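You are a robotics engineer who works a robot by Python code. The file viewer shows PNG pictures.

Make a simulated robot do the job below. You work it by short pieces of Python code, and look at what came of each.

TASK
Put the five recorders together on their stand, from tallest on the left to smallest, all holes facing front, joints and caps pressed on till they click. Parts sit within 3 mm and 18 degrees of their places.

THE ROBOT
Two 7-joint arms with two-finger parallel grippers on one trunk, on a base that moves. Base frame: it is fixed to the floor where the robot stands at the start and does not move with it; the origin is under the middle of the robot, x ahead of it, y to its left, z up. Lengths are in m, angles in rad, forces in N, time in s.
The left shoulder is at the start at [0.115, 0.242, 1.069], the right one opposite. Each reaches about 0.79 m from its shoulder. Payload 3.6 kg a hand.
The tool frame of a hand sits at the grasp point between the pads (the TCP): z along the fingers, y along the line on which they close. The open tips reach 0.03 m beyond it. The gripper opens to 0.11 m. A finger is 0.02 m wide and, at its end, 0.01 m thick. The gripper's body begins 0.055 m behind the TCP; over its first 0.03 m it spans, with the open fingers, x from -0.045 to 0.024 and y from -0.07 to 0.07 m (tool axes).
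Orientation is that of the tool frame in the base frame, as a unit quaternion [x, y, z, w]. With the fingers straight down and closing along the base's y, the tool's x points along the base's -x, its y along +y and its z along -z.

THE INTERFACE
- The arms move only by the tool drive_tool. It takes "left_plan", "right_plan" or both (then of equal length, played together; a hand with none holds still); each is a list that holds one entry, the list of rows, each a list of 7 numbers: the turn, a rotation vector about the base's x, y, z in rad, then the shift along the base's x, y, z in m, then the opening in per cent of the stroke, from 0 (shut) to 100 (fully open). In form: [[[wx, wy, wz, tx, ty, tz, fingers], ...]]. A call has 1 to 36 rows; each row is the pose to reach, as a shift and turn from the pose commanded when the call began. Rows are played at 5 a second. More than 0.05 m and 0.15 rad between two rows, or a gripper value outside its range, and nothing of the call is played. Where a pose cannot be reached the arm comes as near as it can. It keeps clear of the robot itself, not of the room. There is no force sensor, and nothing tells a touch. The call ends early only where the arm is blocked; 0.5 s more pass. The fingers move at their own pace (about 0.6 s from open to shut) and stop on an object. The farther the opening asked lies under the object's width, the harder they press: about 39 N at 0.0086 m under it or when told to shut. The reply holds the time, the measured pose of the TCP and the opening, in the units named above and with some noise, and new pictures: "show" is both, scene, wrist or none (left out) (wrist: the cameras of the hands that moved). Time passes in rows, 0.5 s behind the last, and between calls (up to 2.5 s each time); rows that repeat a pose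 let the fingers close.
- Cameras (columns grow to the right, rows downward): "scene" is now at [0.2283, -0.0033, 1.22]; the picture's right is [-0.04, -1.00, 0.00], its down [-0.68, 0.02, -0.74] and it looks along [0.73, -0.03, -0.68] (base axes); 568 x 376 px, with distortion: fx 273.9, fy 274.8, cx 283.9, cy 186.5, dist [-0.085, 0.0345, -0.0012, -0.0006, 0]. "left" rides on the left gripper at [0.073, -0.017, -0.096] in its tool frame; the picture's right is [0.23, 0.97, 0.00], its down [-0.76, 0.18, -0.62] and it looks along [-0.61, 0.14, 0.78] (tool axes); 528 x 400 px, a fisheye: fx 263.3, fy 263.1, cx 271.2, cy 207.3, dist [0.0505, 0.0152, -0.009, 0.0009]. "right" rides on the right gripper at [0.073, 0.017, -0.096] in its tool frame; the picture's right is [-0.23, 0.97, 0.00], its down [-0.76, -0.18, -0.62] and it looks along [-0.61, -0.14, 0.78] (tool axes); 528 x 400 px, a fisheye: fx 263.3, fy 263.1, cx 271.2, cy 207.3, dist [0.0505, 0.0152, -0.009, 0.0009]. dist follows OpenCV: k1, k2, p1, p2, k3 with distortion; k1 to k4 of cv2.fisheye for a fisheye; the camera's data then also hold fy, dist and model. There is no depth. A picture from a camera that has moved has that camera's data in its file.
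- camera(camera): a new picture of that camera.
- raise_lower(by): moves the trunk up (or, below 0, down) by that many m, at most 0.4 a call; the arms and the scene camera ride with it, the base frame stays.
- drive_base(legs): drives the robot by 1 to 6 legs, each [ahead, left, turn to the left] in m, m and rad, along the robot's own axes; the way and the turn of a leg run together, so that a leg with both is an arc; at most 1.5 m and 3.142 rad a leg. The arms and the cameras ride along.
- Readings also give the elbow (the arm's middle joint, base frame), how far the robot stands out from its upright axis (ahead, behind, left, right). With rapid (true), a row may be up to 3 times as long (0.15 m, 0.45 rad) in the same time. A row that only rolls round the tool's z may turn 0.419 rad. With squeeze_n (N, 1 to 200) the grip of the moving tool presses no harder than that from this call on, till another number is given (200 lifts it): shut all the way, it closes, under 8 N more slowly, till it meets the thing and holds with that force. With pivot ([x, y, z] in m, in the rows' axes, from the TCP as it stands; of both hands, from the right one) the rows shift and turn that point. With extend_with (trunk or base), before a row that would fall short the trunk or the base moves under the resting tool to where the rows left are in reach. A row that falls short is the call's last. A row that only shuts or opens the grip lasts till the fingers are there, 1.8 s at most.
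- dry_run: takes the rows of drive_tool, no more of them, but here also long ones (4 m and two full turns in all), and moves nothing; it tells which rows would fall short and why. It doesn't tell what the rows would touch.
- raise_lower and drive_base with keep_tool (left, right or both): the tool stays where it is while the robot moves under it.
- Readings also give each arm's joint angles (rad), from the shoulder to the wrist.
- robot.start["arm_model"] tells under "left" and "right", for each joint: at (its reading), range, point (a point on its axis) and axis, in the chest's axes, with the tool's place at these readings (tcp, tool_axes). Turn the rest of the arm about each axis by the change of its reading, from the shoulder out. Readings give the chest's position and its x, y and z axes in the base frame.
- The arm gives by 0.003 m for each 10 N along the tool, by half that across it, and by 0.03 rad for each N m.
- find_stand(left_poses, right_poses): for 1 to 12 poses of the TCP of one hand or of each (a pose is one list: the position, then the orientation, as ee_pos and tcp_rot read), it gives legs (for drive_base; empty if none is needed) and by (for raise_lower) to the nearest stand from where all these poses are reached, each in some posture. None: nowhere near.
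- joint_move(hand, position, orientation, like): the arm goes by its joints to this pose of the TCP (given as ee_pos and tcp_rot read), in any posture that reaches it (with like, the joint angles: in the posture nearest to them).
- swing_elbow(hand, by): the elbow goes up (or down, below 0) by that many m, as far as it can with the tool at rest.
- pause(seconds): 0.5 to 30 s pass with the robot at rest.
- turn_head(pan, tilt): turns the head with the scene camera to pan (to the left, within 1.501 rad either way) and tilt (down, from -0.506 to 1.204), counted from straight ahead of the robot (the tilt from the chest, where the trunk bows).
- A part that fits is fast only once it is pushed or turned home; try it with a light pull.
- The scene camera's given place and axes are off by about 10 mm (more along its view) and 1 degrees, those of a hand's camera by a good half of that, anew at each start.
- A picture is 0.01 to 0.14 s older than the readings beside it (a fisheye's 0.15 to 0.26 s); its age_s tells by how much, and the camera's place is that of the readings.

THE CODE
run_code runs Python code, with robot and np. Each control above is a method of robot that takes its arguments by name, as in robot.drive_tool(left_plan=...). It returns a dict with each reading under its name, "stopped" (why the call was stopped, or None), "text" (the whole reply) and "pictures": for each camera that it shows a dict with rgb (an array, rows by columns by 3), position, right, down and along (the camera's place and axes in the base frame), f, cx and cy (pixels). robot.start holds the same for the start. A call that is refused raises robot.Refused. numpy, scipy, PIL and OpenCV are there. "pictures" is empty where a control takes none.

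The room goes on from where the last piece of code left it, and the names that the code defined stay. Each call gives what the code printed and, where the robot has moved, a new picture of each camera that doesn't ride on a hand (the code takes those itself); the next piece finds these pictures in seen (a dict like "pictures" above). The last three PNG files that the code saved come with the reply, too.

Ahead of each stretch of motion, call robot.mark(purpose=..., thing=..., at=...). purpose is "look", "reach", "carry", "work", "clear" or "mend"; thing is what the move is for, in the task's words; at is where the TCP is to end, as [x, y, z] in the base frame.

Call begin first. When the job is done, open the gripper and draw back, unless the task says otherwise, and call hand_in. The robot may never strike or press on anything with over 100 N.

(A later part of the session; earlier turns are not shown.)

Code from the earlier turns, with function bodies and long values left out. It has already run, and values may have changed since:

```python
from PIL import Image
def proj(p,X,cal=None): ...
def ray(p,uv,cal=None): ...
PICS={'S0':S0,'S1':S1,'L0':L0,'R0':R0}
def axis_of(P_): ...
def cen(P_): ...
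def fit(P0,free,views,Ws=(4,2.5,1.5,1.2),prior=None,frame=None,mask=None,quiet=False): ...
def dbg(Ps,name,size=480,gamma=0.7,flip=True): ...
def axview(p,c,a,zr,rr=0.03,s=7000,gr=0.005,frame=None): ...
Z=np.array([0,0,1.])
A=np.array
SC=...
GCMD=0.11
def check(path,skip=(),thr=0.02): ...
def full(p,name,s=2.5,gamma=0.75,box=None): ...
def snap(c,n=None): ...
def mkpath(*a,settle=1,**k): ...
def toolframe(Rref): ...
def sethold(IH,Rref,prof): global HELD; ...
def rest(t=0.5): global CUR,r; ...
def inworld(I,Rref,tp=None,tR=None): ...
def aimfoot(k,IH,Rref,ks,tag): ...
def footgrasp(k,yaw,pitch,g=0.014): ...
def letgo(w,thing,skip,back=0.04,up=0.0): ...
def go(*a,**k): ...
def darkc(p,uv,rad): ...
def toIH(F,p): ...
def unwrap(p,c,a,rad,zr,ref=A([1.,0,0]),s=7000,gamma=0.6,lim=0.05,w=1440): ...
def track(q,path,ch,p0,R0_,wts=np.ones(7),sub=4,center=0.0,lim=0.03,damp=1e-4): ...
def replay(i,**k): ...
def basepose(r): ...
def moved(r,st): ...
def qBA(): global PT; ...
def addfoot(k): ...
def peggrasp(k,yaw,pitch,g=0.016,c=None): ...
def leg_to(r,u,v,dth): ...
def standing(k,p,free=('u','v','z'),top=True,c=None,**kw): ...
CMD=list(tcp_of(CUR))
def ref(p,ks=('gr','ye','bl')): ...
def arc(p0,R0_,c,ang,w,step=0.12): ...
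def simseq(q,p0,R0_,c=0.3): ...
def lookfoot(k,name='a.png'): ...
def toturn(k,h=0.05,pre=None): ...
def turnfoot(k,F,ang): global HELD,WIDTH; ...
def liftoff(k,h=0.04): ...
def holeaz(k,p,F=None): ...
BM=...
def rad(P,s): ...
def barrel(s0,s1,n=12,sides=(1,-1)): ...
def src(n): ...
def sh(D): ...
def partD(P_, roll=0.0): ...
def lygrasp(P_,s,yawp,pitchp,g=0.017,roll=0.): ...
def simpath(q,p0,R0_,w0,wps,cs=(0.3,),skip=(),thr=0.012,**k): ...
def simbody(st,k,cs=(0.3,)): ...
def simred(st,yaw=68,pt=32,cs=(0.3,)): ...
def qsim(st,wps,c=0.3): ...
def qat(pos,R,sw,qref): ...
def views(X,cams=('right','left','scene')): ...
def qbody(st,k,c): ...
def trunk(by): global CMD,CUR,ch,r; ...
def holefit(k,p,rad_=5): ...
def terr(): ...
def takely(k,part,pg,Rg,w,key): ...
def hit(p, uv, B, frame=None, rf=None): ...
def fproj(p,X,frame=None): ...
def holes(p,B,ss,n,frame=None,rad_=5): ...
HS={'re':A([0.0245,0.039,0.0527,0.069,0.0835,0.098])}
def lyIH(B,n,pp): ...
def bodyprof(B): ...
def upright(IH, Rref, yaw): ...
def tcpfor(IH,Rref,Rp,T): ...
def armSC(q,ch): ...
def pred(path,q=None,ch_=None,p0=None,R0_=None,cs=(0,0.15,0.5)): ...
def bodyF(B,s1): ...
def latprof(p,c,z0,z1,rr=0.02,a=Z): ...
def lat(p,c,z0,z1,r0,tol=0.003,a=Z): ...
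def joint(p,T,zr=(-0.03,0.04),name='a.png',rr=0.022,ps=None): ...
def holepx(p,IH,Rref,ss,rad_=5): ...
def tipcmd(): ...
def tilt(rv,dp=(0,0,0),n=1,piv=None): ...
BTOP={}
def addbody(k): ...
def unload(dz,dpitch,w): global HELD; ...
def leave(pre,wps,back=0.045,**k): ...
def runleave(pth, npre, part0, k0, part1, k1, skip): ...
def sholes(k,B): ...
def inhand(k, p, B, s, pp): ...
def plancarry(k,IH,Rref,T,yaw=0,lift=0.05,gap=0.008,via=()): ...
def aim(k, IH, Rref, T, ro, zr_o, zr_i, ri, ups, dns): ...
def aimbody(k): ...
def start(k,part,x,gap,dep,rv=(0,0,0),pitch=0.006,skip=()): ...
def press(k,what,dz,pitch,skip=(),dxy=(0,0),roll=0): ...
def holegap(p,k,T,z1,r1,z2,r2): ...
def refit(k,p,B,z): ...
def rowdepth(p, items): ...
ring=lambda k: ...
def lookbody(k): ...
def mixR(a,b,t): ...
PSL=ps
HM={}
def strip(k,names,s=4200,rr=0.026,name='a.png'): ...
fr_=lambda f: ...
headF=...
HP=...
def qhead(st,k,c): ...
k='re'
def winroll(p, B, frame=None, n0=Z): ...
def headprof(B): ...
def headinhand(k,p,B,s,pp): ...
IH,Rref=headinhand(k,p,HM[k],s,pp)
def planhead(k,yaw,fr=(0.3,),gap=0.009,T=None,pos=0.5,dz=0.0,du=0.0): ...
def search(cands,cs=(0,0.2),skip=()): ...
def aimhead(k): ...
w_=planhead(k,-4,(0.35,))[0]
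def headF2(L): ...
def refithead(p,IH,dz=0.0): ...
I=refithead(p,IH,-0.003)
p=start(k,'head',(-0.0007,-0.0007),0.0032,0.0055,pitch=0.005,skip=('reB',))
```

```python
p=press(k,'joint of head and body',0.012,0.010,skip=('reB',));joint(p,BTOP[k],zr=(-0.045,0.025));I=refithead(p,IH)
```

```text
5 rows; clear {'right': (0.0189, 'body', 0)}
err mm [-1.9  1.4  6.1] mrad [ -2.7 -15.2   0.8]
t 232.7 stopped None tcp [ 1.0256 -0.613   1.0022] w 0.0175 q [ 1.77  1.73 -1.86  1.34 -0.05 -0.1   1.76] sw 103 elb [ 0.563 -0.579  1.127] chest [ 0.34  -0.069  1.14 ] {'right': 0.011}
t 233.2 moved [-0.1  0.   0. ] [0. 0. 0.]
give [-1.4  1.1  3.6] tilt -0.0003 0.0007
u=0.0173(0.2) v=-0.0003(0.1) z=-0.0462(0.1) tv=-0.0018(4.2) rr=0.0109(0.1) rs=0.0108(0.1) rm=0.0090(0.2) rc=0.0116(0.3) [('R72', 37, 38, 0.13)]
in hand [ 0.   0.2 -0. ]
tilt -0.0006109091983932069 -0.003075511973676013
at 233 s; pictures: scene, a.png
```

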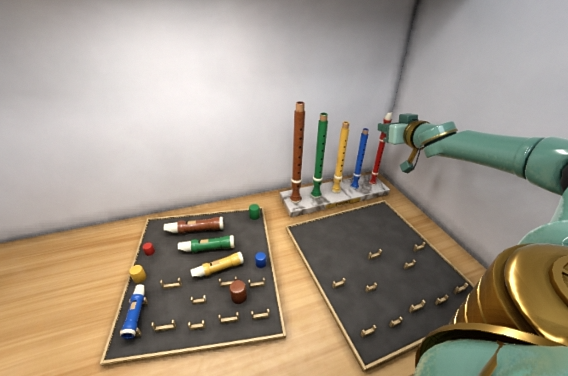

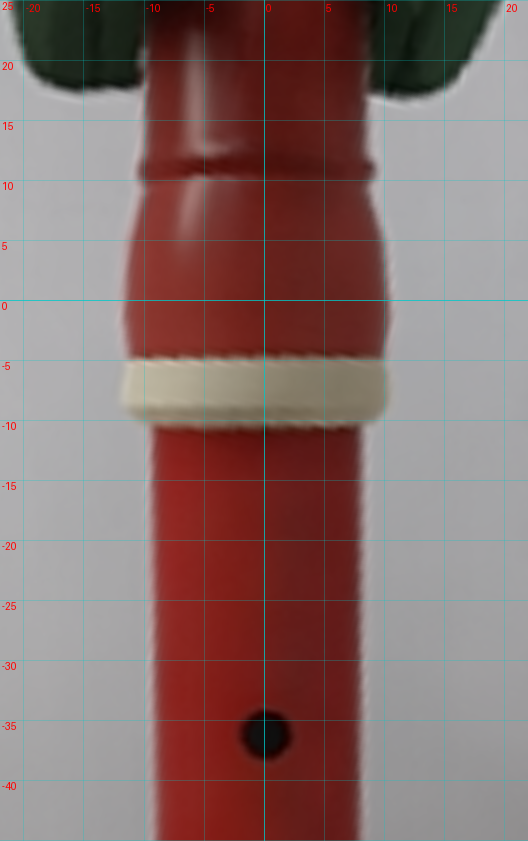

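```python
def ringgap(p,k):
    # from the body's top hole to the upper edge of the head's white ring
    B=BM[k];T=BTOP[k];sh_={'re':0.0988,'bl':HS['bl'][-1],'ye':HS['ye'][-1],'gr':HS['gr'][-1],'br':0.168}[k];X=T+[-B['rb'],0,sh_-B['L']+{'re':-0.003}.get(k,0)];uv=darkc(p,proj(p,X)[0],9)
    o,dv=ray(p,uv);Y=o+dv[0]*(X[0]-o[0])/dv[0][0];I=fit(IH,['v','z'],[(p,[('circ',fr_(0.058),'rs',-60,60,12),('cyl',0.08*IH['L'],'rs',0.14*IH['L'],'rs',4)])],frame=toolframe(Rref),quiet=True);W_=inworld(I,Rref)
    return round((W_['z']-W_['tu']*-B['rb']*0-Y[2])*1000,2)
g0=ringgap(p,k);p=press(k,'joint of head and body',0.0035,0.006,skip=('reB',));print(g0,ringgap(p,k))
HTOP={}
def addhead(k):
    B=BM[k];z0=BTOP[k][2]-(B['L']-B['L2']);W_=inworld(IH,Rref);z0=W_['z'];HTOP[k]=A([BTOP[k][0],BTOP[k][1],z0+IH['L']]);SC[k+'H']=(A([BTOP[k][0],BTOP[k][1],z0+0.005]),HTOP[k]-[0,0,IH['rs']],IH['rs']);HM[k+'2']=dict(IH);print(k,'head top',HTOP[k])
addhead('re')
def planreach(pre,pg,Rg,w,cands,skip):
    P_=[]
    for m,f in cands:
        pth=leave(pre,[(A(m),mixR(CMD[1],Rg,f),None),(pg+[0.003,-0.012,0.06],Rg,w),(pg+[0,0,0.035],Rg,None)],blend=0.035);print(m,f,len(pth),check(pth[4:]));pred(pth,cs=(0,0.2));P_.append(pth)
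    return P_
k='bl';HP['bl']=(0.044,0,76,0.020);s,yp,pp,g=HP[k];pg,Rg,Rp=lygrasp(HM[k],s,yp,pp,g)
pre=unload(0.0075,0.02,0.032);P_=planreach(pre,pg,Rg,0.036,[([0.88,-0.3,0.98],0.5),([0.88,-0.3,0.97],0.8)],('reH',))
```

```text
2 rows; clear {'right': (0.0189, 'body', 0)}
err mm [-2.3  1.   9.3] mrad [ -2.3 -16.8  -1.9]
t 234.0 stopped None tcp [ 1.0255 -0.6134  1.002 ] w 0.0175 q [ 1.75  1.73 -1.85  1.33 -0.04 -0.09  1.76] sw 103 elb [ 0.568 -0.578  1.129] chest [ 0.339 -0.07   1.141] {'right': 0.009}
t 234.5 moved [0. 0. 0.] [ 0.4 -0.1  2.8]
give [-1.7  0.7  6.8] tilt 0.004 -0.0
23.88 23.78
re head top [ 1.0432 -0.6152  1.0437]
[0.88, -0.3, 0.98] 0.5 23 {'blH': (0.0168, 'fing', 18)}
  c 0 [ 1.3   0.15 -1.01  1.15  2.02 -2.28  2.28] sw 53 maxerr 0.0000 minmarg 0.32 q6 [-2.4  -0.09] {'right': 0.042}
  c 0.2 [ 1.39  0.19 -1.17  1.15  2.08 -2.13  2.21] sw 64 maxerr 0.0000 minmarg 0.32 q6 [-2.35 -0.09] {'right': 0.042}
[0.88, -0.3, 0.97] 0.8 25 {'blH': (0.0168, 'fing', 20)}
  c 0 [-1.09  2.54  1.03  1.76  2.31 -1.14  1.86] sw 115 maxerr 0.1204 minmarg 0.03 q6 [-1.47 -0.09] {}
  c 0.2 [-1.09  2.53  1.03  1.76  2.31 -1.14  1.86] sw 115 maxerr 0.1204 minmarg 0.03 q6 [-1.47 -0.09] {}
at 234 s; pictures: scene
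```

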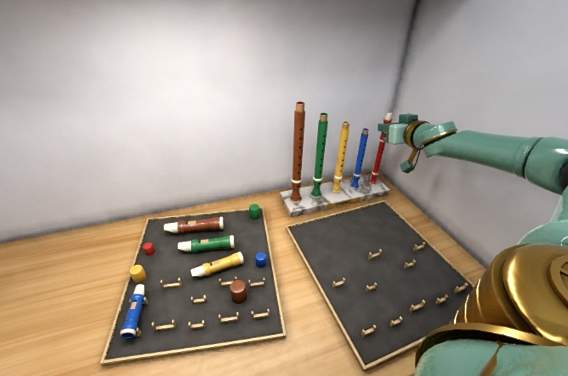

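```python
P_=planreach(pre,pg,Rg,0.036,[([0.88,-0.3,0.98],0.42)],('reH',));pth=P_[0];go([],extra=pth,dry=True,skip=('reH',))
def lookhead(k):
    rest();p=snap('right');full(p,'b.png',2.0);B=HM[k]
    B=fit(B,['u','v','az'],[(p,headF)],Ws=(7,4,2),quiet=True);B=fit(B,['u','v','az','rm','rs','rc','L','rb'],[(p,headF)],Ws=(2.5,1.5,1.2),prior={'rb':(B['rc']*0.92,0.0003)});m,n=winroll(p,B)
    Image.fromarray(np.array(axview(p,cen(B),axis_of(B),(-0.01,B['L']+0.01),rr=0.022,s=6000,gr=0.005))).save('a.png');return B,m
runleave(pth,2,'head','re','head','bl',('reH',));B,m=lookhead(k)
```

```text
[0.88, -0.3, 0.98] 0.42 23 {'blH': (0.0168, 'fing', 18)}
  c 0 [ 1.35  0.17 -1.1   1.15  2.05 -2.2   2.24] sw 59 maxerr 0.0000 minmarg 0.25 q6 [-2.31 -0.09] {'right': 0.041}
  c 0.2 [ 1.39  0.19 -1.19  1.15  2.09 -2.11  2.21] sw 65 maxerr 0.0000 minmarg 0.25 q6 [-2.31 -0.09] {'right': 0.041}
23 rows; clear {'right': (0.0189, 'body', 0), 'reB': (0.0185, 'fing', 0), 'blH': (0.0168, 'fing', 22)}
every row is in reach
2 rows; clear {'right': (0.0189, 'body', 0), 'reB': (0.0185, 'fing', 0)}
err mm [-3.2 -0.2  0.5] mrad [-3.5  3.4 -0.3]
t 235.5 stopped None tcp [ 1.0237 -0.6146  1.0003] w 0.0324 q [ 1.75  1.74 -1.85  1.35 -0.04 -0.1   1.75] sw 103 elb [ 0.562 -0.577  1.127] chest [ 0.341 -0.071  1.141] {'right': 0.01}
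21 rows; clear {'right': (0.0199, 'body', 0), 'blH': (0.0168, 'fing', 20)}
err mm [-3.9  0.1  2. ] mrad [-1.8 -1.   4. ]
t 240.2 stopped None tcp [0.8    0.0838 0.8624] w 0.0353 q [ 1.37  0.18 -1.17  1.14  2.05 -2.13  2.2 ] sw 63 elb [ 0.734 -0.191  1.03 ] chest [ 0.341 -0.071  1.141] {}
t 240.7 moved [ 1.3 -0.3 -0.8] [0. 0. 0.]
u=0.7547(0.1) v=0.0916(0.1) az=-0.1541(2.2) rm=0.0109(0.0) rs=0.0127(0.1) rc=0.0129(0.1) L=0.1054(0.4) rb=0.0115(0.3) [('R74', 50, 50, 0.15)]
window roll 0.3 width 47.6
at 241 s; pictures: scene, b.png, a.png
```

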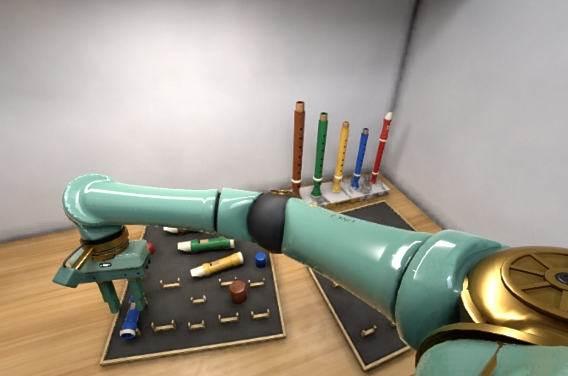

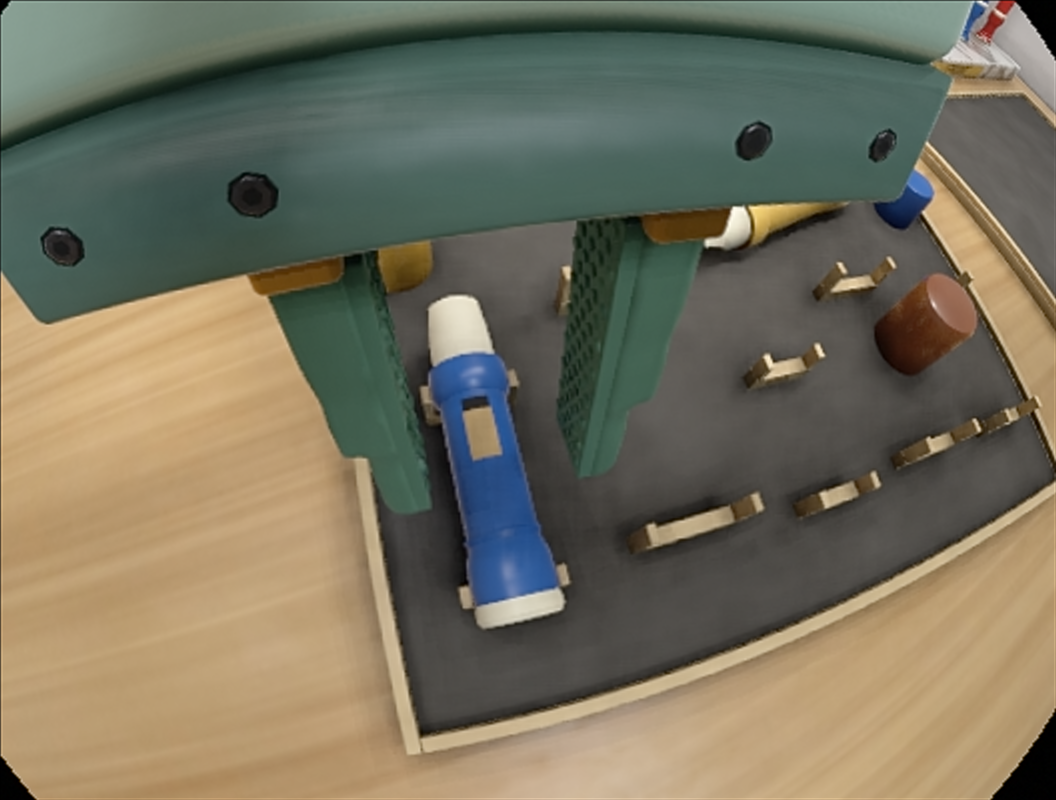

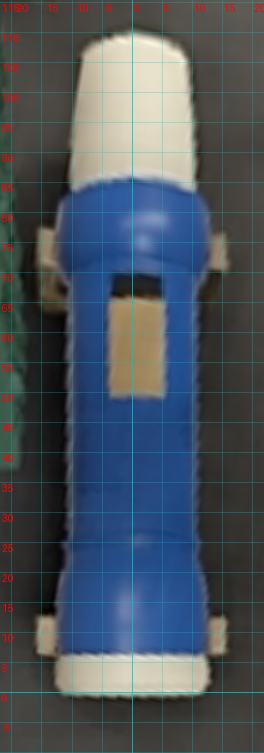

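```python
HM[k]=B;pg,Rg,Rp=lygrasp(HM[k],s,yp,pp,g,roll=m)
takely(k,'head',pg,Rg,0.011,k+'H');rest();p=snap('right');PG=p
IH,Rref=headinhand(k,p,HM[k],s,pp);IH['tv']=0.002;IH['v']=-0.0004;sethold(IH,Rref,headprof(IH));SC.pop(k+'H',None)
BTOP['bl']=A([1.043,-0.5472,1.000]);W=planhead(k,0,(0.4,),gap=0.012)
```

```text
5 rows; clear {'p6': (0.0192, 'fing', 2), 'p14': (0.0134, 'fing', 4), 'p15': (0.0126, 'fing', 4)}
err mm [-2.1  0.3  2.4] mrad [-0.9  0.8  0. ]
t 242.1 stopped None tcp [0.8035 0.0845 0.8265] w 0.0199 q [ 1.31  0.16 -1.15  1.07  1.95 -2.05  2.08] sw 61 elb [ 0.727 -0.186  1.008] chest [ 0.341 -0.071  1.141] {'table': 0.077}
at [0.0005 0.0004 0.0011]
t 242.6 moved [0.  0.  0.1] [-0.4 -1.9  0. ]
u=0.7539(0.0) v=0.0920(0.1) z=0.8071(0.1) az=-0.1555(1.7) rr=0.0127(0.1) [('R75', 37, 38, 0.14)]
u=0.7540(0.1) v=0.0920(0.1) az=-0.1561(1.6) rr=0.0127(0.1) rs=0.0126(0.1) [('R75', 38, 38, 0.18)]
window roll 0.6 width 47.0
axis in tool [ 0.001  -0.0003  0.021 ]
IH [ 0.02   -0.0002 -0.0501] 0.0013521356154206794 -0.0020848190191214 holes at 180.4
0.4 22 {'tray': (0.0194, 'held', 0), 'blB': (0.0133, 'held', 20), 'p14': (0.0072, 'held', 0), 'p15': (0.0048, 'held', 0)}
  c 0 [ 1.29  1.79 -1.3   1.58  0.4  -0.25  1.44] sw 102 maxerr 0.0000 minmarg 0.35 q6 [-2.22 -0.25] {'right': 0.04}
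  c 0.15 [ 1.29  1.79 -1.3   1.58  0.4  -0.25  1.44] sw 102 maxerr 0.0000 minmarg 0.35 q6 [-2.17 -0.25] {'right': 0.04}
  c 0.5 [ 1.24  1.79 -1.26  1.58  0.36 -0.24  1.5 ] sw 103 maxerr 0.0000 minmarg 0.35 q6 [-2.14 -0.24] {'right': 0.04}
at 243 s; pictures: scene, a.png
```

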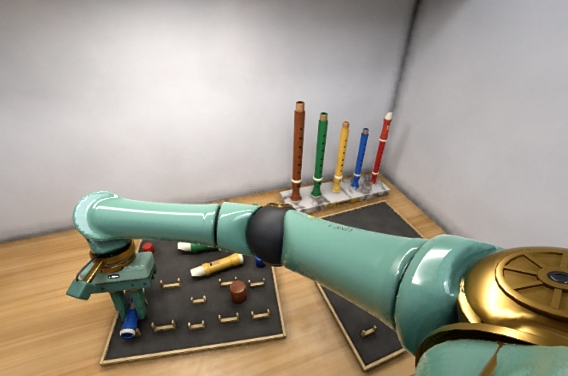

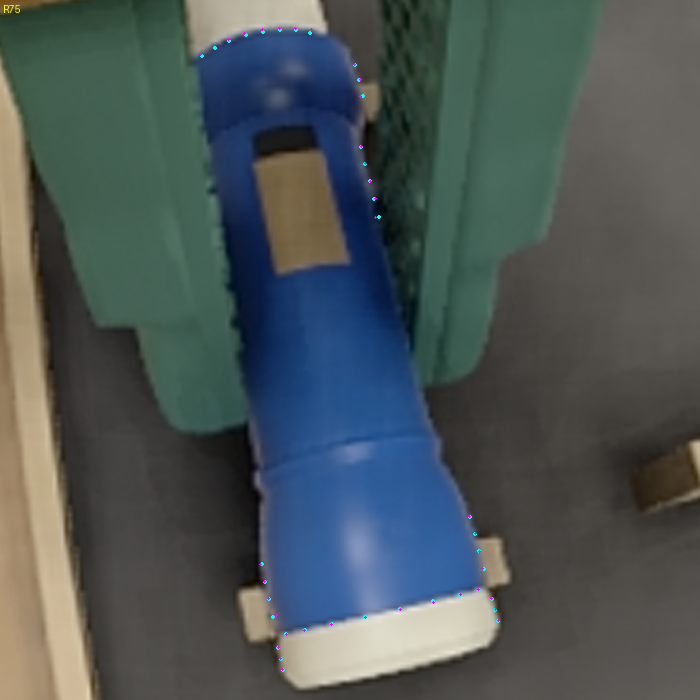

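```python
def aimhead(k):
    rest();p=snap('right');ps=snap('scene',10);I=refithead(p,IH,-0.001);IH['z']=I['z'];T=BTOP[k]
    B=BM[k];L=IH['L'];t=B['L']-B['L2'];Wd=inworld(IH,Rref);dz=Wd['z']-T[2];print('held at',np.round(cen(Wd)-T,4),round(Wd['tu'],4),round(Wd['tv'],4))
    a=lat(p,T,-t+0.004,-0.004,B['r2'],0.0035);a2=lat(p,T,-t-0.012,-t-0.003,B['rb'],0.0035);b=lat(p,T,dz+0.08*L,dz+0.14*L,IH['rs'],0.0035);print('hand: stand',np.round(A(a[:2])*1000,2),np.round(A(a2[:2])*1000,2),'held',np.round(A(b[:2])*1000,2))
    U=A([lat(ps,T,dz+z0*L,dz+z1*L,r0,0.004)[:2] for z0,z1,r0 in [(0.06,0.12,IH['rs']),(0.6,0.64,IH['rm']),(0.67,0.72,IH['rc'])]]);D=A([lat(ps,T,-t-z0-0.02,-t-z0,B['rb'],0.004)[:2] for z0 in (0.005,0.025)]);es=lat(ps,T,-0.04,-0.03,B['rb'],0.004)[2]
    print('scene: held',np.round(U*1000,2).tolist(),'stand',np.round(D*1000,2).tolist(),'dirs',np.round(a[2][:2],2),np.round(es[:2],2))
    for u_ in U[:,0]: print('  shift',np.round(np.linalg.solve(A([a[2][:2],es[:2]]),[(a[0]+a2[0])/2-b[0],D[:,0].mean()-u_])*1000,2),end='')
    print('  by readings',np.round((T-cen(Wd))[:2]*1000,2))
    Image.fromarray(np.hstack([np.array(axview(p,T,Z,(-0.035,0.035),rr=0.025,s=14280))[:999],np.array(axview(ps,T,Z,(-0.06,0.14),rr=0.03,s=5000,gr=0.01))[:999]])).save('a.png');full(p,'b.png',1.5)
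    return p,ps
go(W[0],'carry','head of the blue recorder',settle=0,blend=0.035);p,ps=aimhead(k)
```

```text
22 rows; clear {'tray': (0.0194, 'held', 0), 'blB': (0.0133, 'held', 20), 'p14': (0.0072, 'held', 0), 'p15': (0.0048, 'held', 0)}
err mm [-2.1 -1.3  3.5] mrad [-3.2 -3.5  2.9]
t 247.5 stopped None tcp [ 1.0223 -0.5482  1.0636] w 0.0199 q [ 1.27  1.79 -1.3   1.58  0.35 -0.24  1.49] sw 103 elb [ 0.554 -0.58   1.165] chest [ 0.341 -0.071  1.14 ] {'right': 0.05}
t 248.0 moved [ 0.   0.4 -0.2] [0. 0. 0.]
u=0.0201(0.2) v=-0.0004(0.1) z=-0.0501(0.0) tv=0.0043(3.1) rr=0.0126(0.1) rs=0.0124(0.1) rm=0.0105(0.2) rc=0.0126(0.2) [('R76', 37, 38, 0.15)]
in hand [ 0.1 -0.   0. ]
tilt -0.0035299004383372644 0.005419130183254014
held at [-0.0004 -0.001   0.0134] -0.0035 0.0031
hand: stand [-0.    7.93] [0.05 9.9 ] held [ 1.09 12.51]
scene: held [[2.84, 13.56], [0.76, 10.6], [0.56, 12.72]] stand [[-0.38, 9.55], [-0.37, 9.16]] dirs [-0.08 -1.  ] [-0.6 -0.8]
  shift [4.41 0.69]  shift [0.53 1.02]  shift [0.15 1.05]  by readings [0.44 1.03]
at 248 s; pictures: scene, a.png, b.png
```

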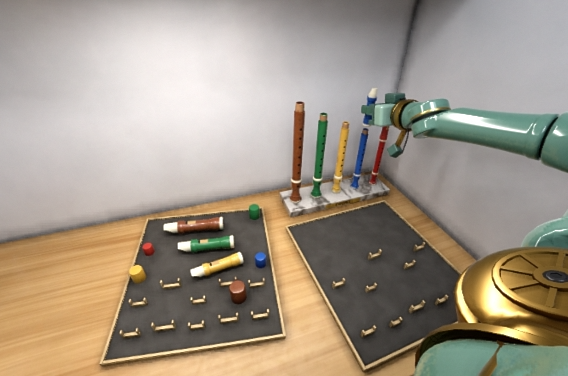

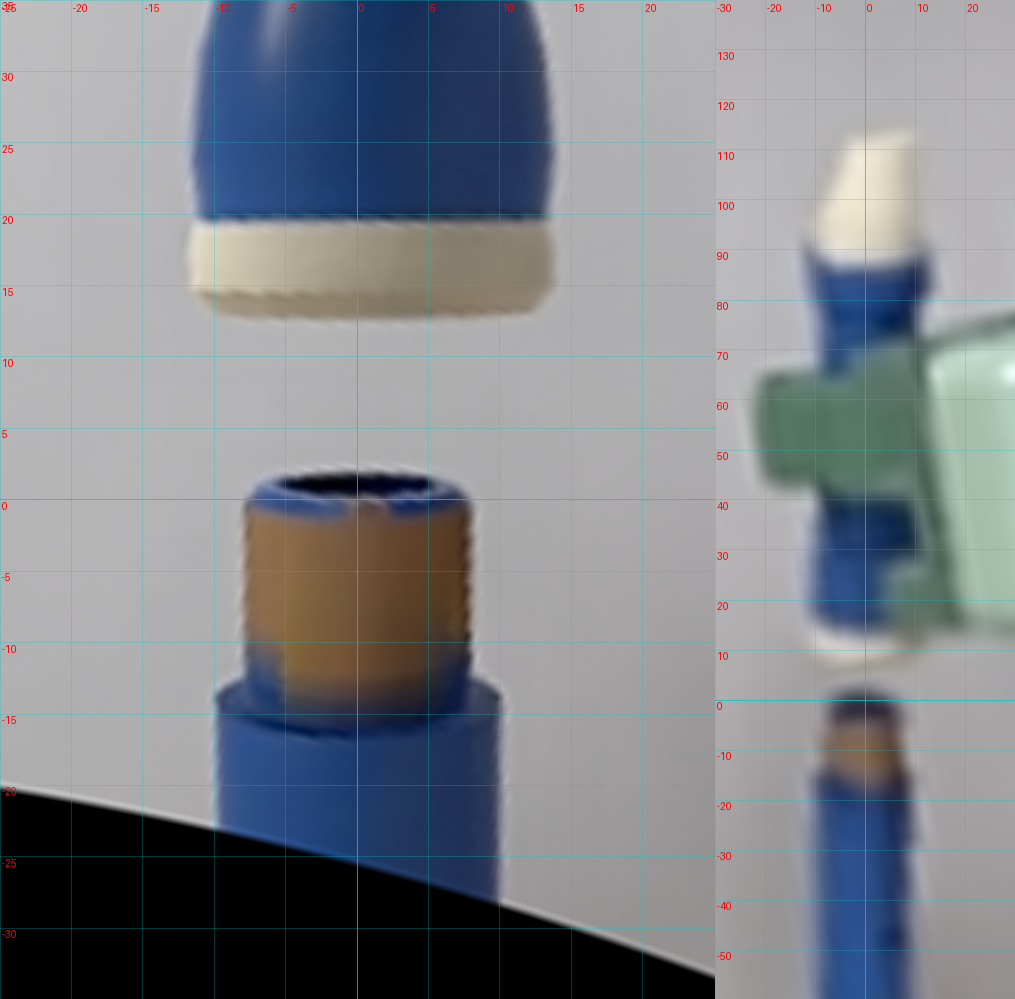

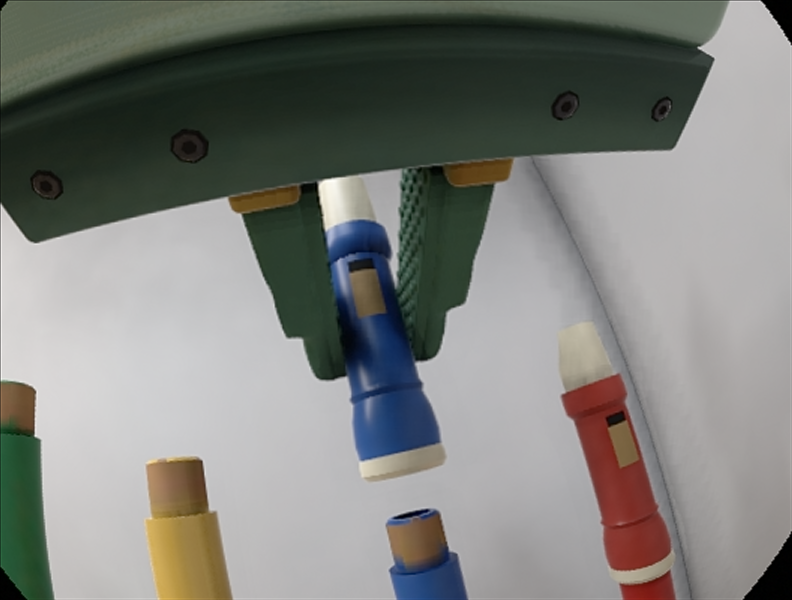

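```python
E0=terr();p=start(k,'head',(0.0004,0.001),0.0125,0.006,rv=(0.003,0.003,0),pitch=0.005,skip=(k+'B',));joint(p,BTOP[k],zr=(-0.04,0.03))
```

```text
5 rows; clear {}
err mm [-1.  -1.5  3.7] mrad [-4.1 -6.1  1.3]
t 249.2 stopped None tcp [ 1.0242 -0.5476  1.0454] w 0.0199 q [ 1.37  1.77 -1.41  1.57  0.24 -0.24  1.58] sw 103 elb [ 0.556 -0.583  1.153] chest [ 0.34  -0.071  1.14 ] {'right': 0.051}
t 249.7 moved [ 0.1  0.1 -0.1] [0. 0. 0.]
give [ 1.3 -0.5  0.2]
at 250 s; pictures: scene, a.png
```

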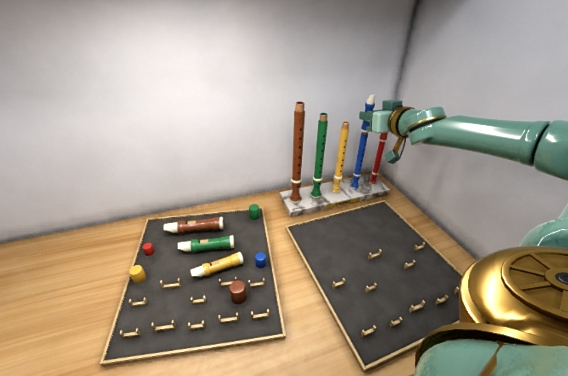

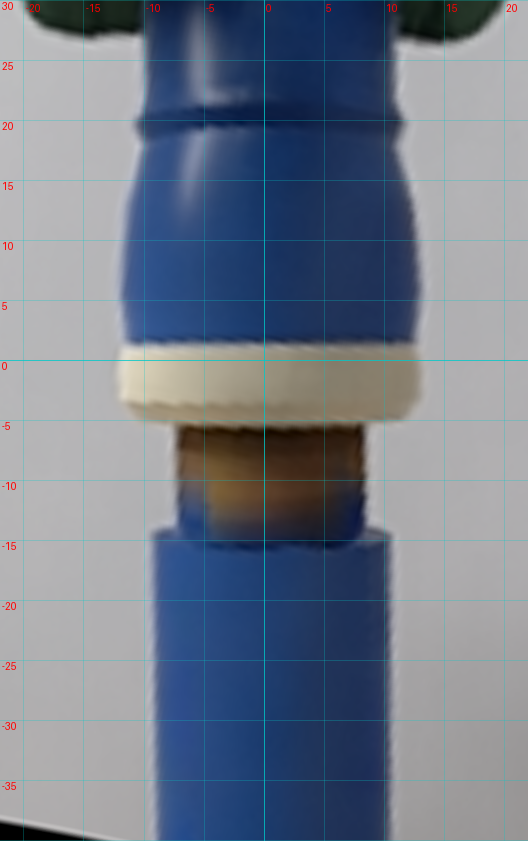

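```python
def travel(p0,p1,k):
    # how far the hand has gone down along the standing part, by the body's top hole in the two hand pictures
    B=BM[k];T=BTOP[k];sh_={'re':0.0958,'bl':HS['bl'][-1],'ye':HS['ye'][-1],'gr':HS['gr'][-1],'br':0.168}[k];X=T+[-B['rb'],0,sh_-B['L']];o=[]
    for p in (p0,p1):
        uv=darkc(p,proj(p,X)[0],9);c,dv=ray(p,uv);o.append(dv[0][2]*(X[0]-c[0])/dv[0][0]+c[2]-p['ee'][0][2])
    return round((o[1]-o[0])*1000,2)
p0=p;p=press(k,'joint of head and body',0.0162,0.015,skip=(k+'B',));joint(p,BTOP[k],zr=(-0.05,0.02));I=refithead(p,IH)
```

```text
7 rows; clear {}
err mm [-2.3 -0.1 10.7] mrad [ -5.3 -18.1   0. ]
t 251.4 stopped None tcp [ 1.0236 -0.5461  1.0365] w 0.0199 q [ 1.43  1.76 -1.48  1.56  0.17 -0.25  1.64] sw 103 elb [ 0.563 -0.58   1.146] chest [ 0.338 -0.07   1.142] {'right': 0.052}
t 251.9 moved [-0.1  0.1  0. ] [0. 0. 0.]
give [-0.3  1.   7.4] tilt 0.0049 0.0023
u=0.0201(0.2) v=-0.0004(0.1) z=-0.0501(0.0) tv=0.0042(3.1) rr=0.0126(0.1) rs=0.0124(0.1) rm=0.0105(0.2) rc=0.0126(0.2) [('R78', 37, 38, 0.14)]
in hand [ 0.1 -0.   0. ]
tilt 0.004872724718717467 0.004474431154359361
at 252 s; pictures: scene, a.png
```

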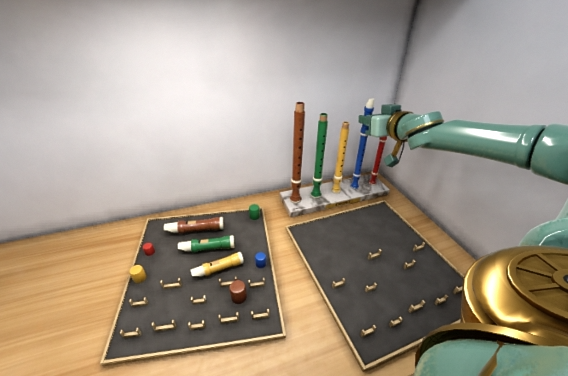

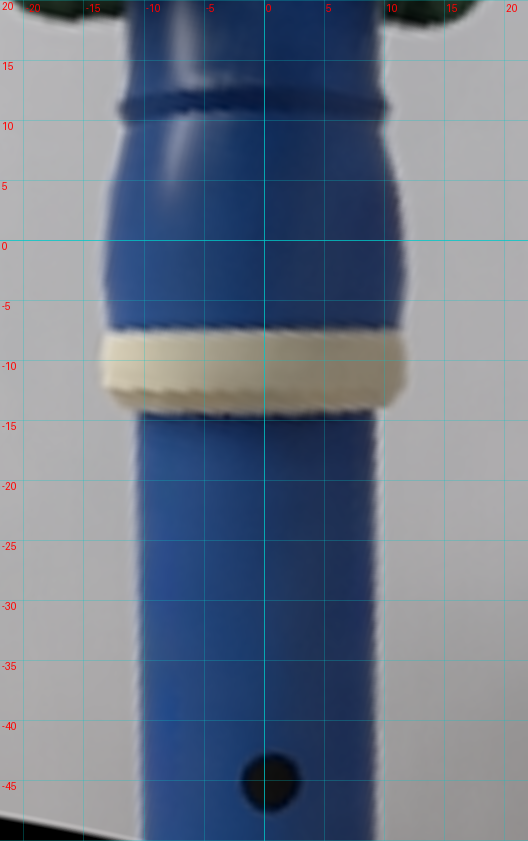

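```python
addhead('bl')
k='ye';HP['ye']=(0.050,-3,76,0.0215);s,yp,pp,g=HP[k];pg,Rg,Rp=lygrasp(HM[k],s,yp,pp,g)
pre=unload(0.007,0.02,0.035);P_=planreach(pre,pg,Rg,0.038,[([0.91,-0.3,0.99],0.35),([0.91,-0.3,0.99],0.5),([0.93,-0.25,0.98],0.4)],('blH',))
```

```text
bl head top [ 1.043  -0.5472  1.0918]
[0.91, -0.3, 0.99] 0.35 23 {'yeH': (0.0166, 'fing', 18)}
  c 0 [ 1.28  0.57 -1.13  1.55  1.98 -2.47  0.53] sw 68 maxerr 0.0000 minmarg 0.29 q6 [-2.49 -0.24] {'right': 0.042}
  c 0.2 [ 1.32  0.58 -1.19  1.55  1.97 -2.41  0.5 ] sw 71 maxerr 0.0000 minmarg 0.29 q6 [-2.46 -0.24] {'right': 0.043}
[0.91, -0.3, 0.99] 0.5 22 {'yeH': (0.0166, 'fing', 17)}
  c 0 [-1.07  2.54  0.89  1.69  2.07 -1.44  0.15] sw 121 maxerr 0.0319 minmarg 0.03 q6 [-1.53 -0.24] {'right': 0.042}
  c 0.2 [-1.07  2.54  0.89  1.69  2.07 -1.44  0.15] sw 121 maxerr 0.0319 minmarg 0.03 q6 [-1.53 -0.24] {'right': 0.043}
[0.93, -0.25, 0.98] 0.4 23 {'yeH': (0.0166, 'fing', 18)}
  c 0 [ 1.33  0.59 -1.21  1.55  1.97 -2.39  0.49] sw 72 maxerr 0.0000 minmarg 0.37 q6 [-2.41 -0.24] {'right': 0.042}
  c 0.2 [ 1.34  0.59 -1.22  1.55  1.97 -2.38  0.49] sw 72 maxerr 0.0000 minmarg 0.37 q6 [-2.42 -0.24] {'right': 0.043}
at 252 s; pictures: none, as the robot has not moved
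```

```python
P_=planreach(pre,pg,Rg,0.038,[([0.92,-0.27,0.985],0.36)],('blH',));pth=P_[0];print(check(pth[4:],thr=0.05));go([],extra=pth,dry=True,skip=('blH',))
runleave(pth,2,'head','bl','head','ye',('blH',));B,m=lookhead(k)
```

```text
[0.92, -0.27, 0.985] 0.36 23 {'yeH': (0.0166, 'fing', 18)}
  c 0 [ 1.34  0.59 -1.22  1.55  1.97 -2.38  0.49] sw 72 maxerr 0.0000 minmarg 0.32 q6 [-2.4  -0.24] {'right': 0.042}
  c 0.2 [ 1.34  0.59 -1.22  1.55  1.97 -2.38  0.49] sw 72 maxerr 0.0000 minmarg 0.32 q6 [-2.42 -0.24] {'right': 0.043}
{'tray': (0.038, 'fing', 18), 'blB': (0.0419, 'fing', 0), 'grB': (0.045, 'fing', 1), 'yeB': (0.0325, 'fing', 0), 'brC': (0.0459, 'fing', 18), 'grH': (0.031, 'fing', 18), 'yeH': (0.0166, 'fing', 18), 'p2': (0.0227, 'fing', 18), 'p3': (0.0327, 'fing', 18), 'blH': (0.0271, 'fing', 0)}
23 rows; clear {'blB': (0.0185, 'fing', 0), 'yeH': (0.0166, 'fing', 22)}
every row is in reach
2 rows; clear {'blB': (0.0185, 'fing', 0)}
err mm [-1.9  1.   2.2] mrad [-5.9  0.4 -3. ]
t 252.7 stopped None tcp [ 1.023  -0.545   1.0346] w 0.0349 q [ 1.44  1.76 -1.49  1.57  0.16 -0.26  1.65] sw 103 elb [ 0.56  -0.579  1.149] chest [ 0.34  -0.071  1.141] {'right': 0.05}
21 rows; clear {'yeH': (0.0166, 'fing', 20)}
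err mm [-1.5 -0.6  1.2] mrad [ 0.4 -0.7  0.4]
t 257.4 stopped None tcp [ 0.868  -0.091   0.8572] w 0.0372 q [ 1.35  0.6  -1.26  1.55  1.94 -2.32  0.46] sw 74 elb [ 0.755 -0.319  1.034] chest [ 0.341 -0.07   1.142] {}
t 257.9 moved [0.6 0.1 0.3] [0. 0. 0.]
u=0.8764(0.1) v=-0.1450(0.1) az=1.6902(1.8) rm=0.0116(0.0) rs=0.0135(0.1) rc=0.0138(0.1) L=0.1188(0.3) rb=0.0124(0.3) [('R79', 48, 50, 0.11)]
window roll 0.3 width 47.6
at 258 s; pictures: scene, b.png, a.png
```

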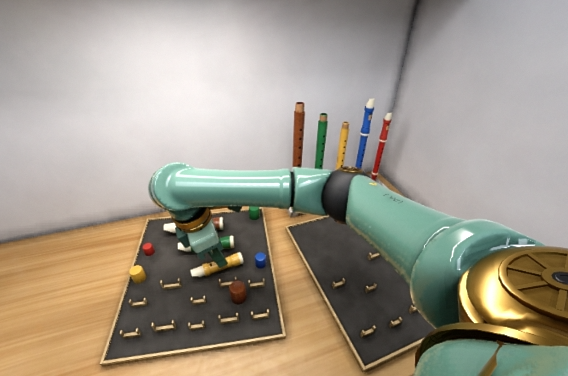

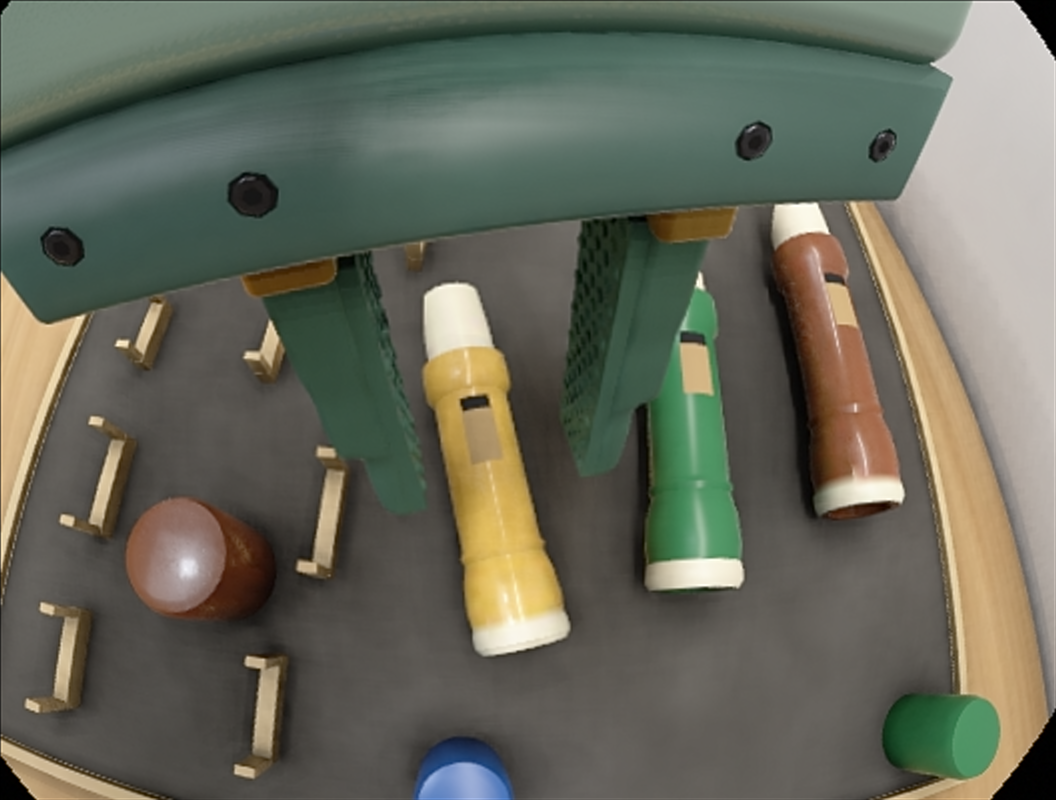

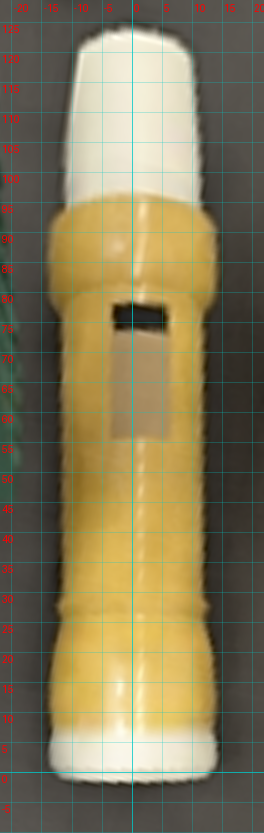

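```python
p79=PICS['R79']
for kk in ('gr','br'):
    HM[kk]=fit(HM[kk],['u','v','z','az','L','rm','rs','rc'],[(p79,headF[:3]+(headF[3:] if kk=='br' else [])),(PSL,headF),(PICS['L2'],headF),(PICS['L3'],headF)],Ws=(3,1.6,1.2));winroll(p79,HM[kk])
HM[k]=B;pg,Rg,Rp=lygrasp(HM[k],s,yp,pp,g,roll=m)
takely(k,'head',pg,Rg,0.012,k+'H');rest();p=snap('right');PG=p
IH,Rref=headinhand(k,p,HM[k],s,pp);IH['tv']=0.004;IH['v']=-0.0004;sethold(IH,Rref,headprof(IH));SC.pop(k+'H',None)
BTOP['ye']=A([1.0426,-0.4794,1.0285]);W=planhead(k,-3,(0.45,0.6),gap=0.012,du=-0.01)
```

```text
u=0.9305(0.2) v=-0.1365(0.1) z=0.8014(0.3) az=1.4081(2.7) L=0.1343(0.3) rm=0.0126(0.1) rs=0.0151(0.1) rc=0.0154(0.2) [('R79', 32, 36, 0.25), ('S16', 45, 50, 0.15), ('L2', 47, 50, 0.19), ('L3', 49, 50, 0.45)]
window roll -2.0 width 48.7
u=1.0029(0.3) v=-0.1231(0.2) z=0.8043(0.2) az=1.3904(3.1) L=0.1545(0.4) rm=0.0123(0.1) rs=0.0161(0.2) rc=0.0146(0.2) [('R79', 41, 50, 0.43), ('S16', 46, 50, 0.29), ('L2', 49, 50, 0.38), ('L3', 49, 50, 0.49)]
window roll -10.6 width 56.7
6 rows; clear {'grH': (0.0196, 'fing', 2), 'p2': (0.012, 'fing', 3)}
err mm [-0.7 -0.3  2.5] mrad [1.7 3.1 1.8]
t 259.6 stopped None tcp [ 0.869  -0.0902  0.822 ] w 0.0221 q [ 1.26  0.57 -1.24  1.49  1.81 -2.24  0.36] sw 72 elb [ 0.743 -0.315  1.013] chest [ 0.341 -0.07   1.142] {'table': 0.068}
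at [0.0002 0.0001 0.001 ]
t 260.1 moved [ 0.1 -0.   0.1] [ 3.  -0.4 -1.5]
u=0.8768(0.1) v=-0.1453(0.1) z=0.8024(0.1) az=1.6912(1.2) rr=0.0137(0.1) [('R80', 37, 38, 0.15)]
u=0.8768(0.1) v=-0.1445(0.1) az=1.6887(1.2) rr=0.0138(0.1) rs=0.0137(0.1) [('R80', 37, 38, 0.13)]
window roll -0.6 width 48.1
axis in tool [-0.0003 -0.0003  0.0214]
IH [ 0.0206 -0.0002 -0.0549] 0.00506395736070307 -0.001629760527706982 holes at 182.0
0.45 22 {'tray': (0.0133, 'held', 0), 'yeB': (0.0144, 'held', 20)}
  c 0 [ 1.35  1.73 -1.22  1.78  0.58 -0.64  1.46] sw 95 maxerr 0.0000 minmarg 0.36 q6 [-2.32 -0.64] {'right': 0.043}
  c 0.15 [ 1.25  1.74 -1.13  1.78  0.56 -0.63  1.5 ] sw 96 maxerr 0.0000 minmarg 0.36 q6 [-2.32 -0.63] {'right': 0.044}
  c 0.5 [ 1.12  1.75 -1.03  1.78  0.53 -0.62  1.54] sw 98 maxerr 0.0000 minmarg 0.36 q6 [-2.31 -0.62] {'right': 0.046}
0.6 22 {'tray': (0.0133, 'held', 0), 'yeB': (0.0144, 'held', 20)}
  c 0 [ 1.21  1.74 -1.09  1.78  0.55 -0.63  1.51] sw 97 maxerr 0.0000 minmarg 0.27 q6 [-2.32 -0.63] {'right': 0.046}
  c 0.15 [ 1.13  1.75 -1.04  1.78  0.54 -0.62  1.53] sw 98 maxerr 0.0000 minmarg 0.27 q6 [-2.32 -0.62] {'right': 0.047}
  c 0.5 [ 1.06  1.76 -0.98  1.78  0.52 -0.61  1.56] sw 99 maxerr 0.0000 minmarg 0.27 q6 [-2.31 -0.61] {'right': 0.048}
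at 260 s; pictures: scene, a.png
```

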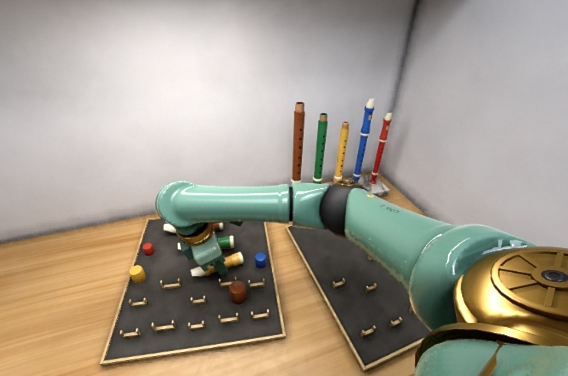

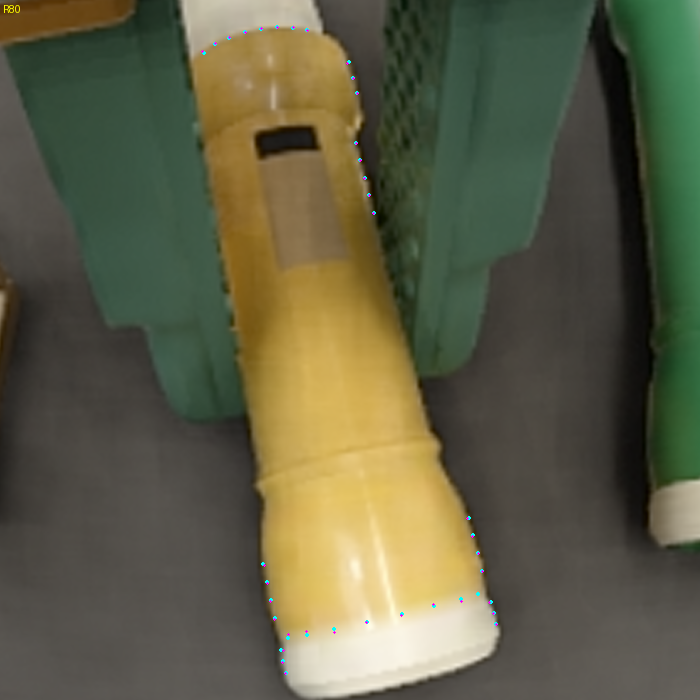

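```python
print(check(mkpath(CMD[0],CMD[1],GCMD,W[0],settle=0,blend=0.035)[3:-3],thr=0.04))
go(W[0],'carry','head of the yellow recorder',settle=0,blend=0.035);p,ps=aimhead(k)
```

```text
{'yeB': (0.037, 'held', 15)}
22 rows; clear {'tray': (0.0133, 'held', 0), 'yeB': (0.0144, 'held', 20)}
err mm [-0.6 -1.9  1.5] mrad [-4.6  0.9 -0.8]
t 264.9 stopped None tcp [ 1.0227 -0.48    1.0948] w 0.0221 q [ 1.32  1.74 -1.19  1.78  0.57 -0.64  1.46] sw 95 elb [ 0.569 -0.576  1.155] chest [ 0.342 -0.07   1.141] {'right': 0.055}
t 265.4 moved [-0.3  0.1  0.1] [-0.3 -1.6 -0.1]
u=0.0204(0.2) v=-0.0004(0.1) z=-0.0551(0.1) tv=0.0026(2.2) rr=0.0136(0.1) rs=0.0134(0.1) rm=0.0114(0.1) rc=0.0136(0.2) [('R81', 38, 38, 0.21)]
in hand [-0.2  0.  -0.2]
tilt -0.0007045880090059544 0.003523872627237352
held at [ 0.0006 -0.0021  0.0114] -0.0006 0.0049
hand: stand [1.09 8.71] [ 0.71 11.04] held [ 2.02 13.49]
scene: held [[1.53, 12.02], [0.65, 11.48], [0.25, 13.44]] stand [[0.09, 10.38], [-0.24, 10.37]] dirs [-0.13 -0.99] [-0.54 -0.84]
  shift [1.52 0.93]  shift [-0.53  1.2 ]  shift [-1.46  1.33]  by readings [-0.63  2.08]
at 265 s; pictures: scene, a.png, b.png
```

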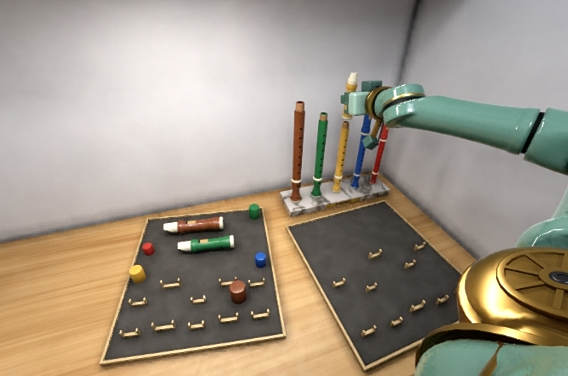

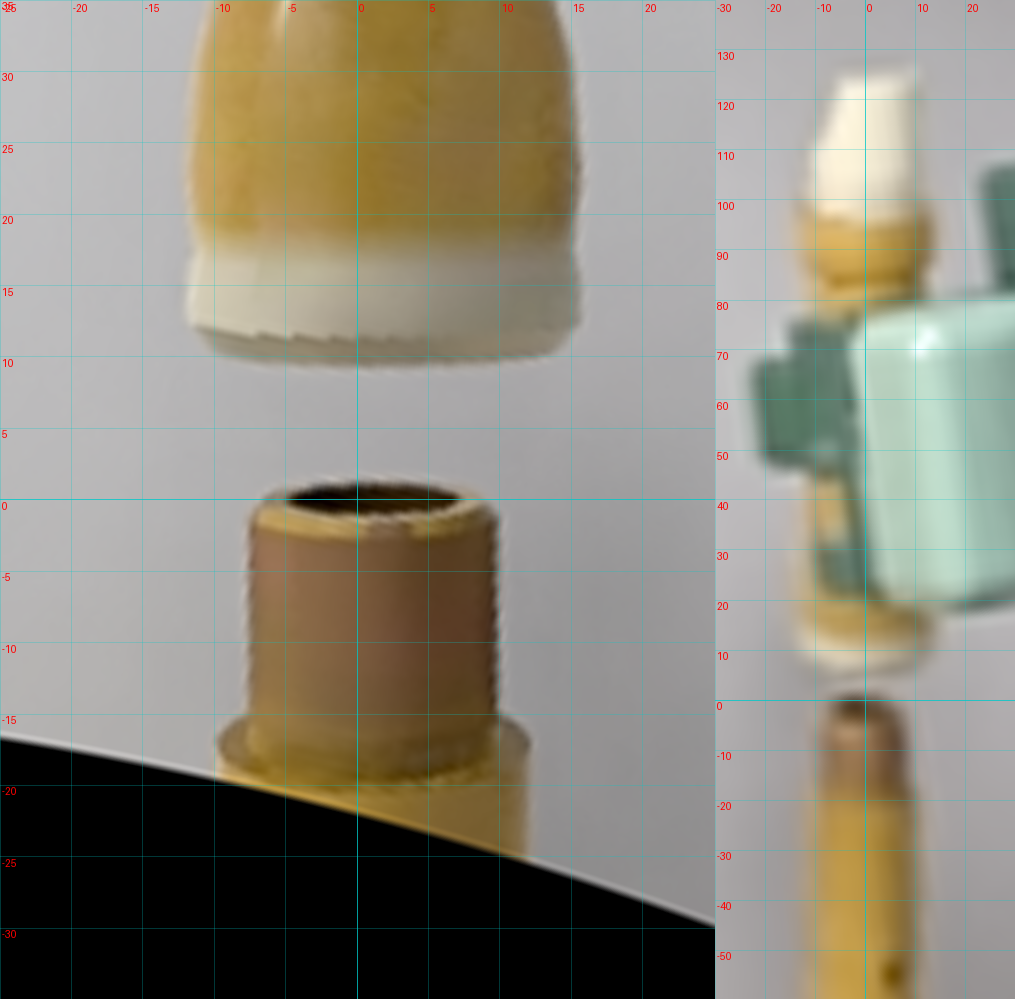

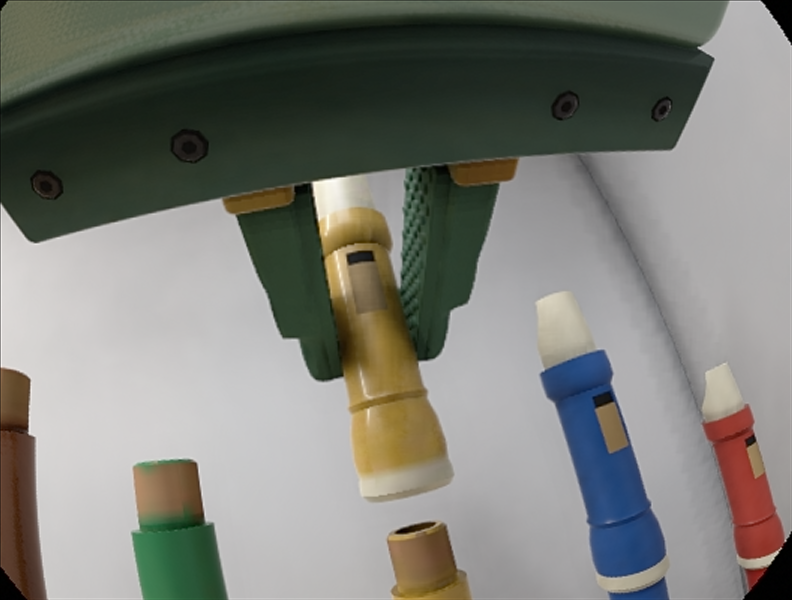

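```python
E0=terr();p=start(k,'head',(-0.0006,0.001),0.0108,0.007,rv=(0.004,0.0,0),pitch=0.004,skip=(k+'B',));joint(p,BTOP[k],zr=(-0.04,0.03))
```

```text
5 rows; clear {}
err mm [-2.3 -0.2  3.8] mrad [ 0.5 -1.8  0.9]
t 266.9 stopped None tcp [ 1.0206 -0.4775  1.0794] w 0.0221 q [ 1.32  1.74 -1.23  1.79  0.49 -0.62  1.56] sw 97 elb [ 0.569 -0.575  1.158] chest [ 0.341 -0.07   1.141] {'right': 0.055}
t 267.4 moved [0.2 0.1 0. ] [ 0.5  2.8 -0. ]
give [-1.2  1.8  2.2]
at 267 s; pictures: scene, a.png
```

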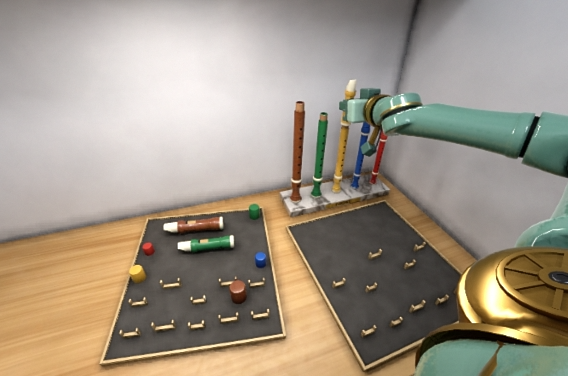

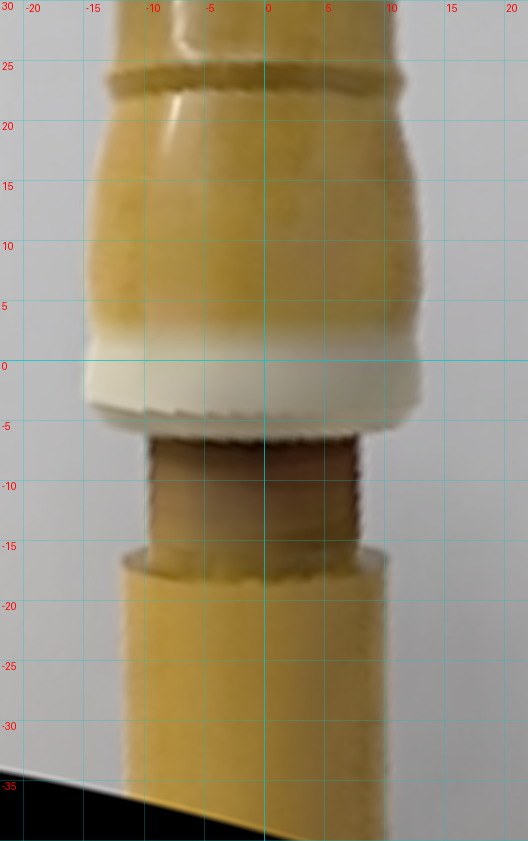

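```python
p=press(k,'joint of head and body',0.0175,0.014,skip=(k+'B',));joint(p,BTOP[k],zr=(-0.05,0.02));I=refithead(p,IH)
```

```text
8 rows; clear {}
err mm [-3.7  0.4  8.8] mrad [ -6.9 -16.1   0.3]
t 269.3 stopped None tcp [ 1.02   -0.4769  1.0672] w 0.0221 q [ 1.31  1.73 -1.26  1.78  0.42 -0.62  1.62] sw 98 elb [ 0.571 -0.574  1.155] chest [ 0.34  -0.069  1.14 ] {'right': 0.056}
t 269.8 moved [ 0.1 -0.   0. ] [ 1.2 -0.2 -1.6]
give [-2.7  2.2  7.2] tilt 0.0017 0.0016
u=0.0206(0.1) v=-0.0004(0.1) z=-0.0550(0.1) tv=0.0019(2.3) rr=0.0136(0.1) rs=0.0135(0.1) rm=0.0114(0.1) rc=0.0136(0.2) [('R83', 38, 38, 0.16)]
in hand [-0.   0.   0.1]
tilt 0.0015515986621990258 -0.00045509709839587663
at 270 s; pictures: scene, a.png
```

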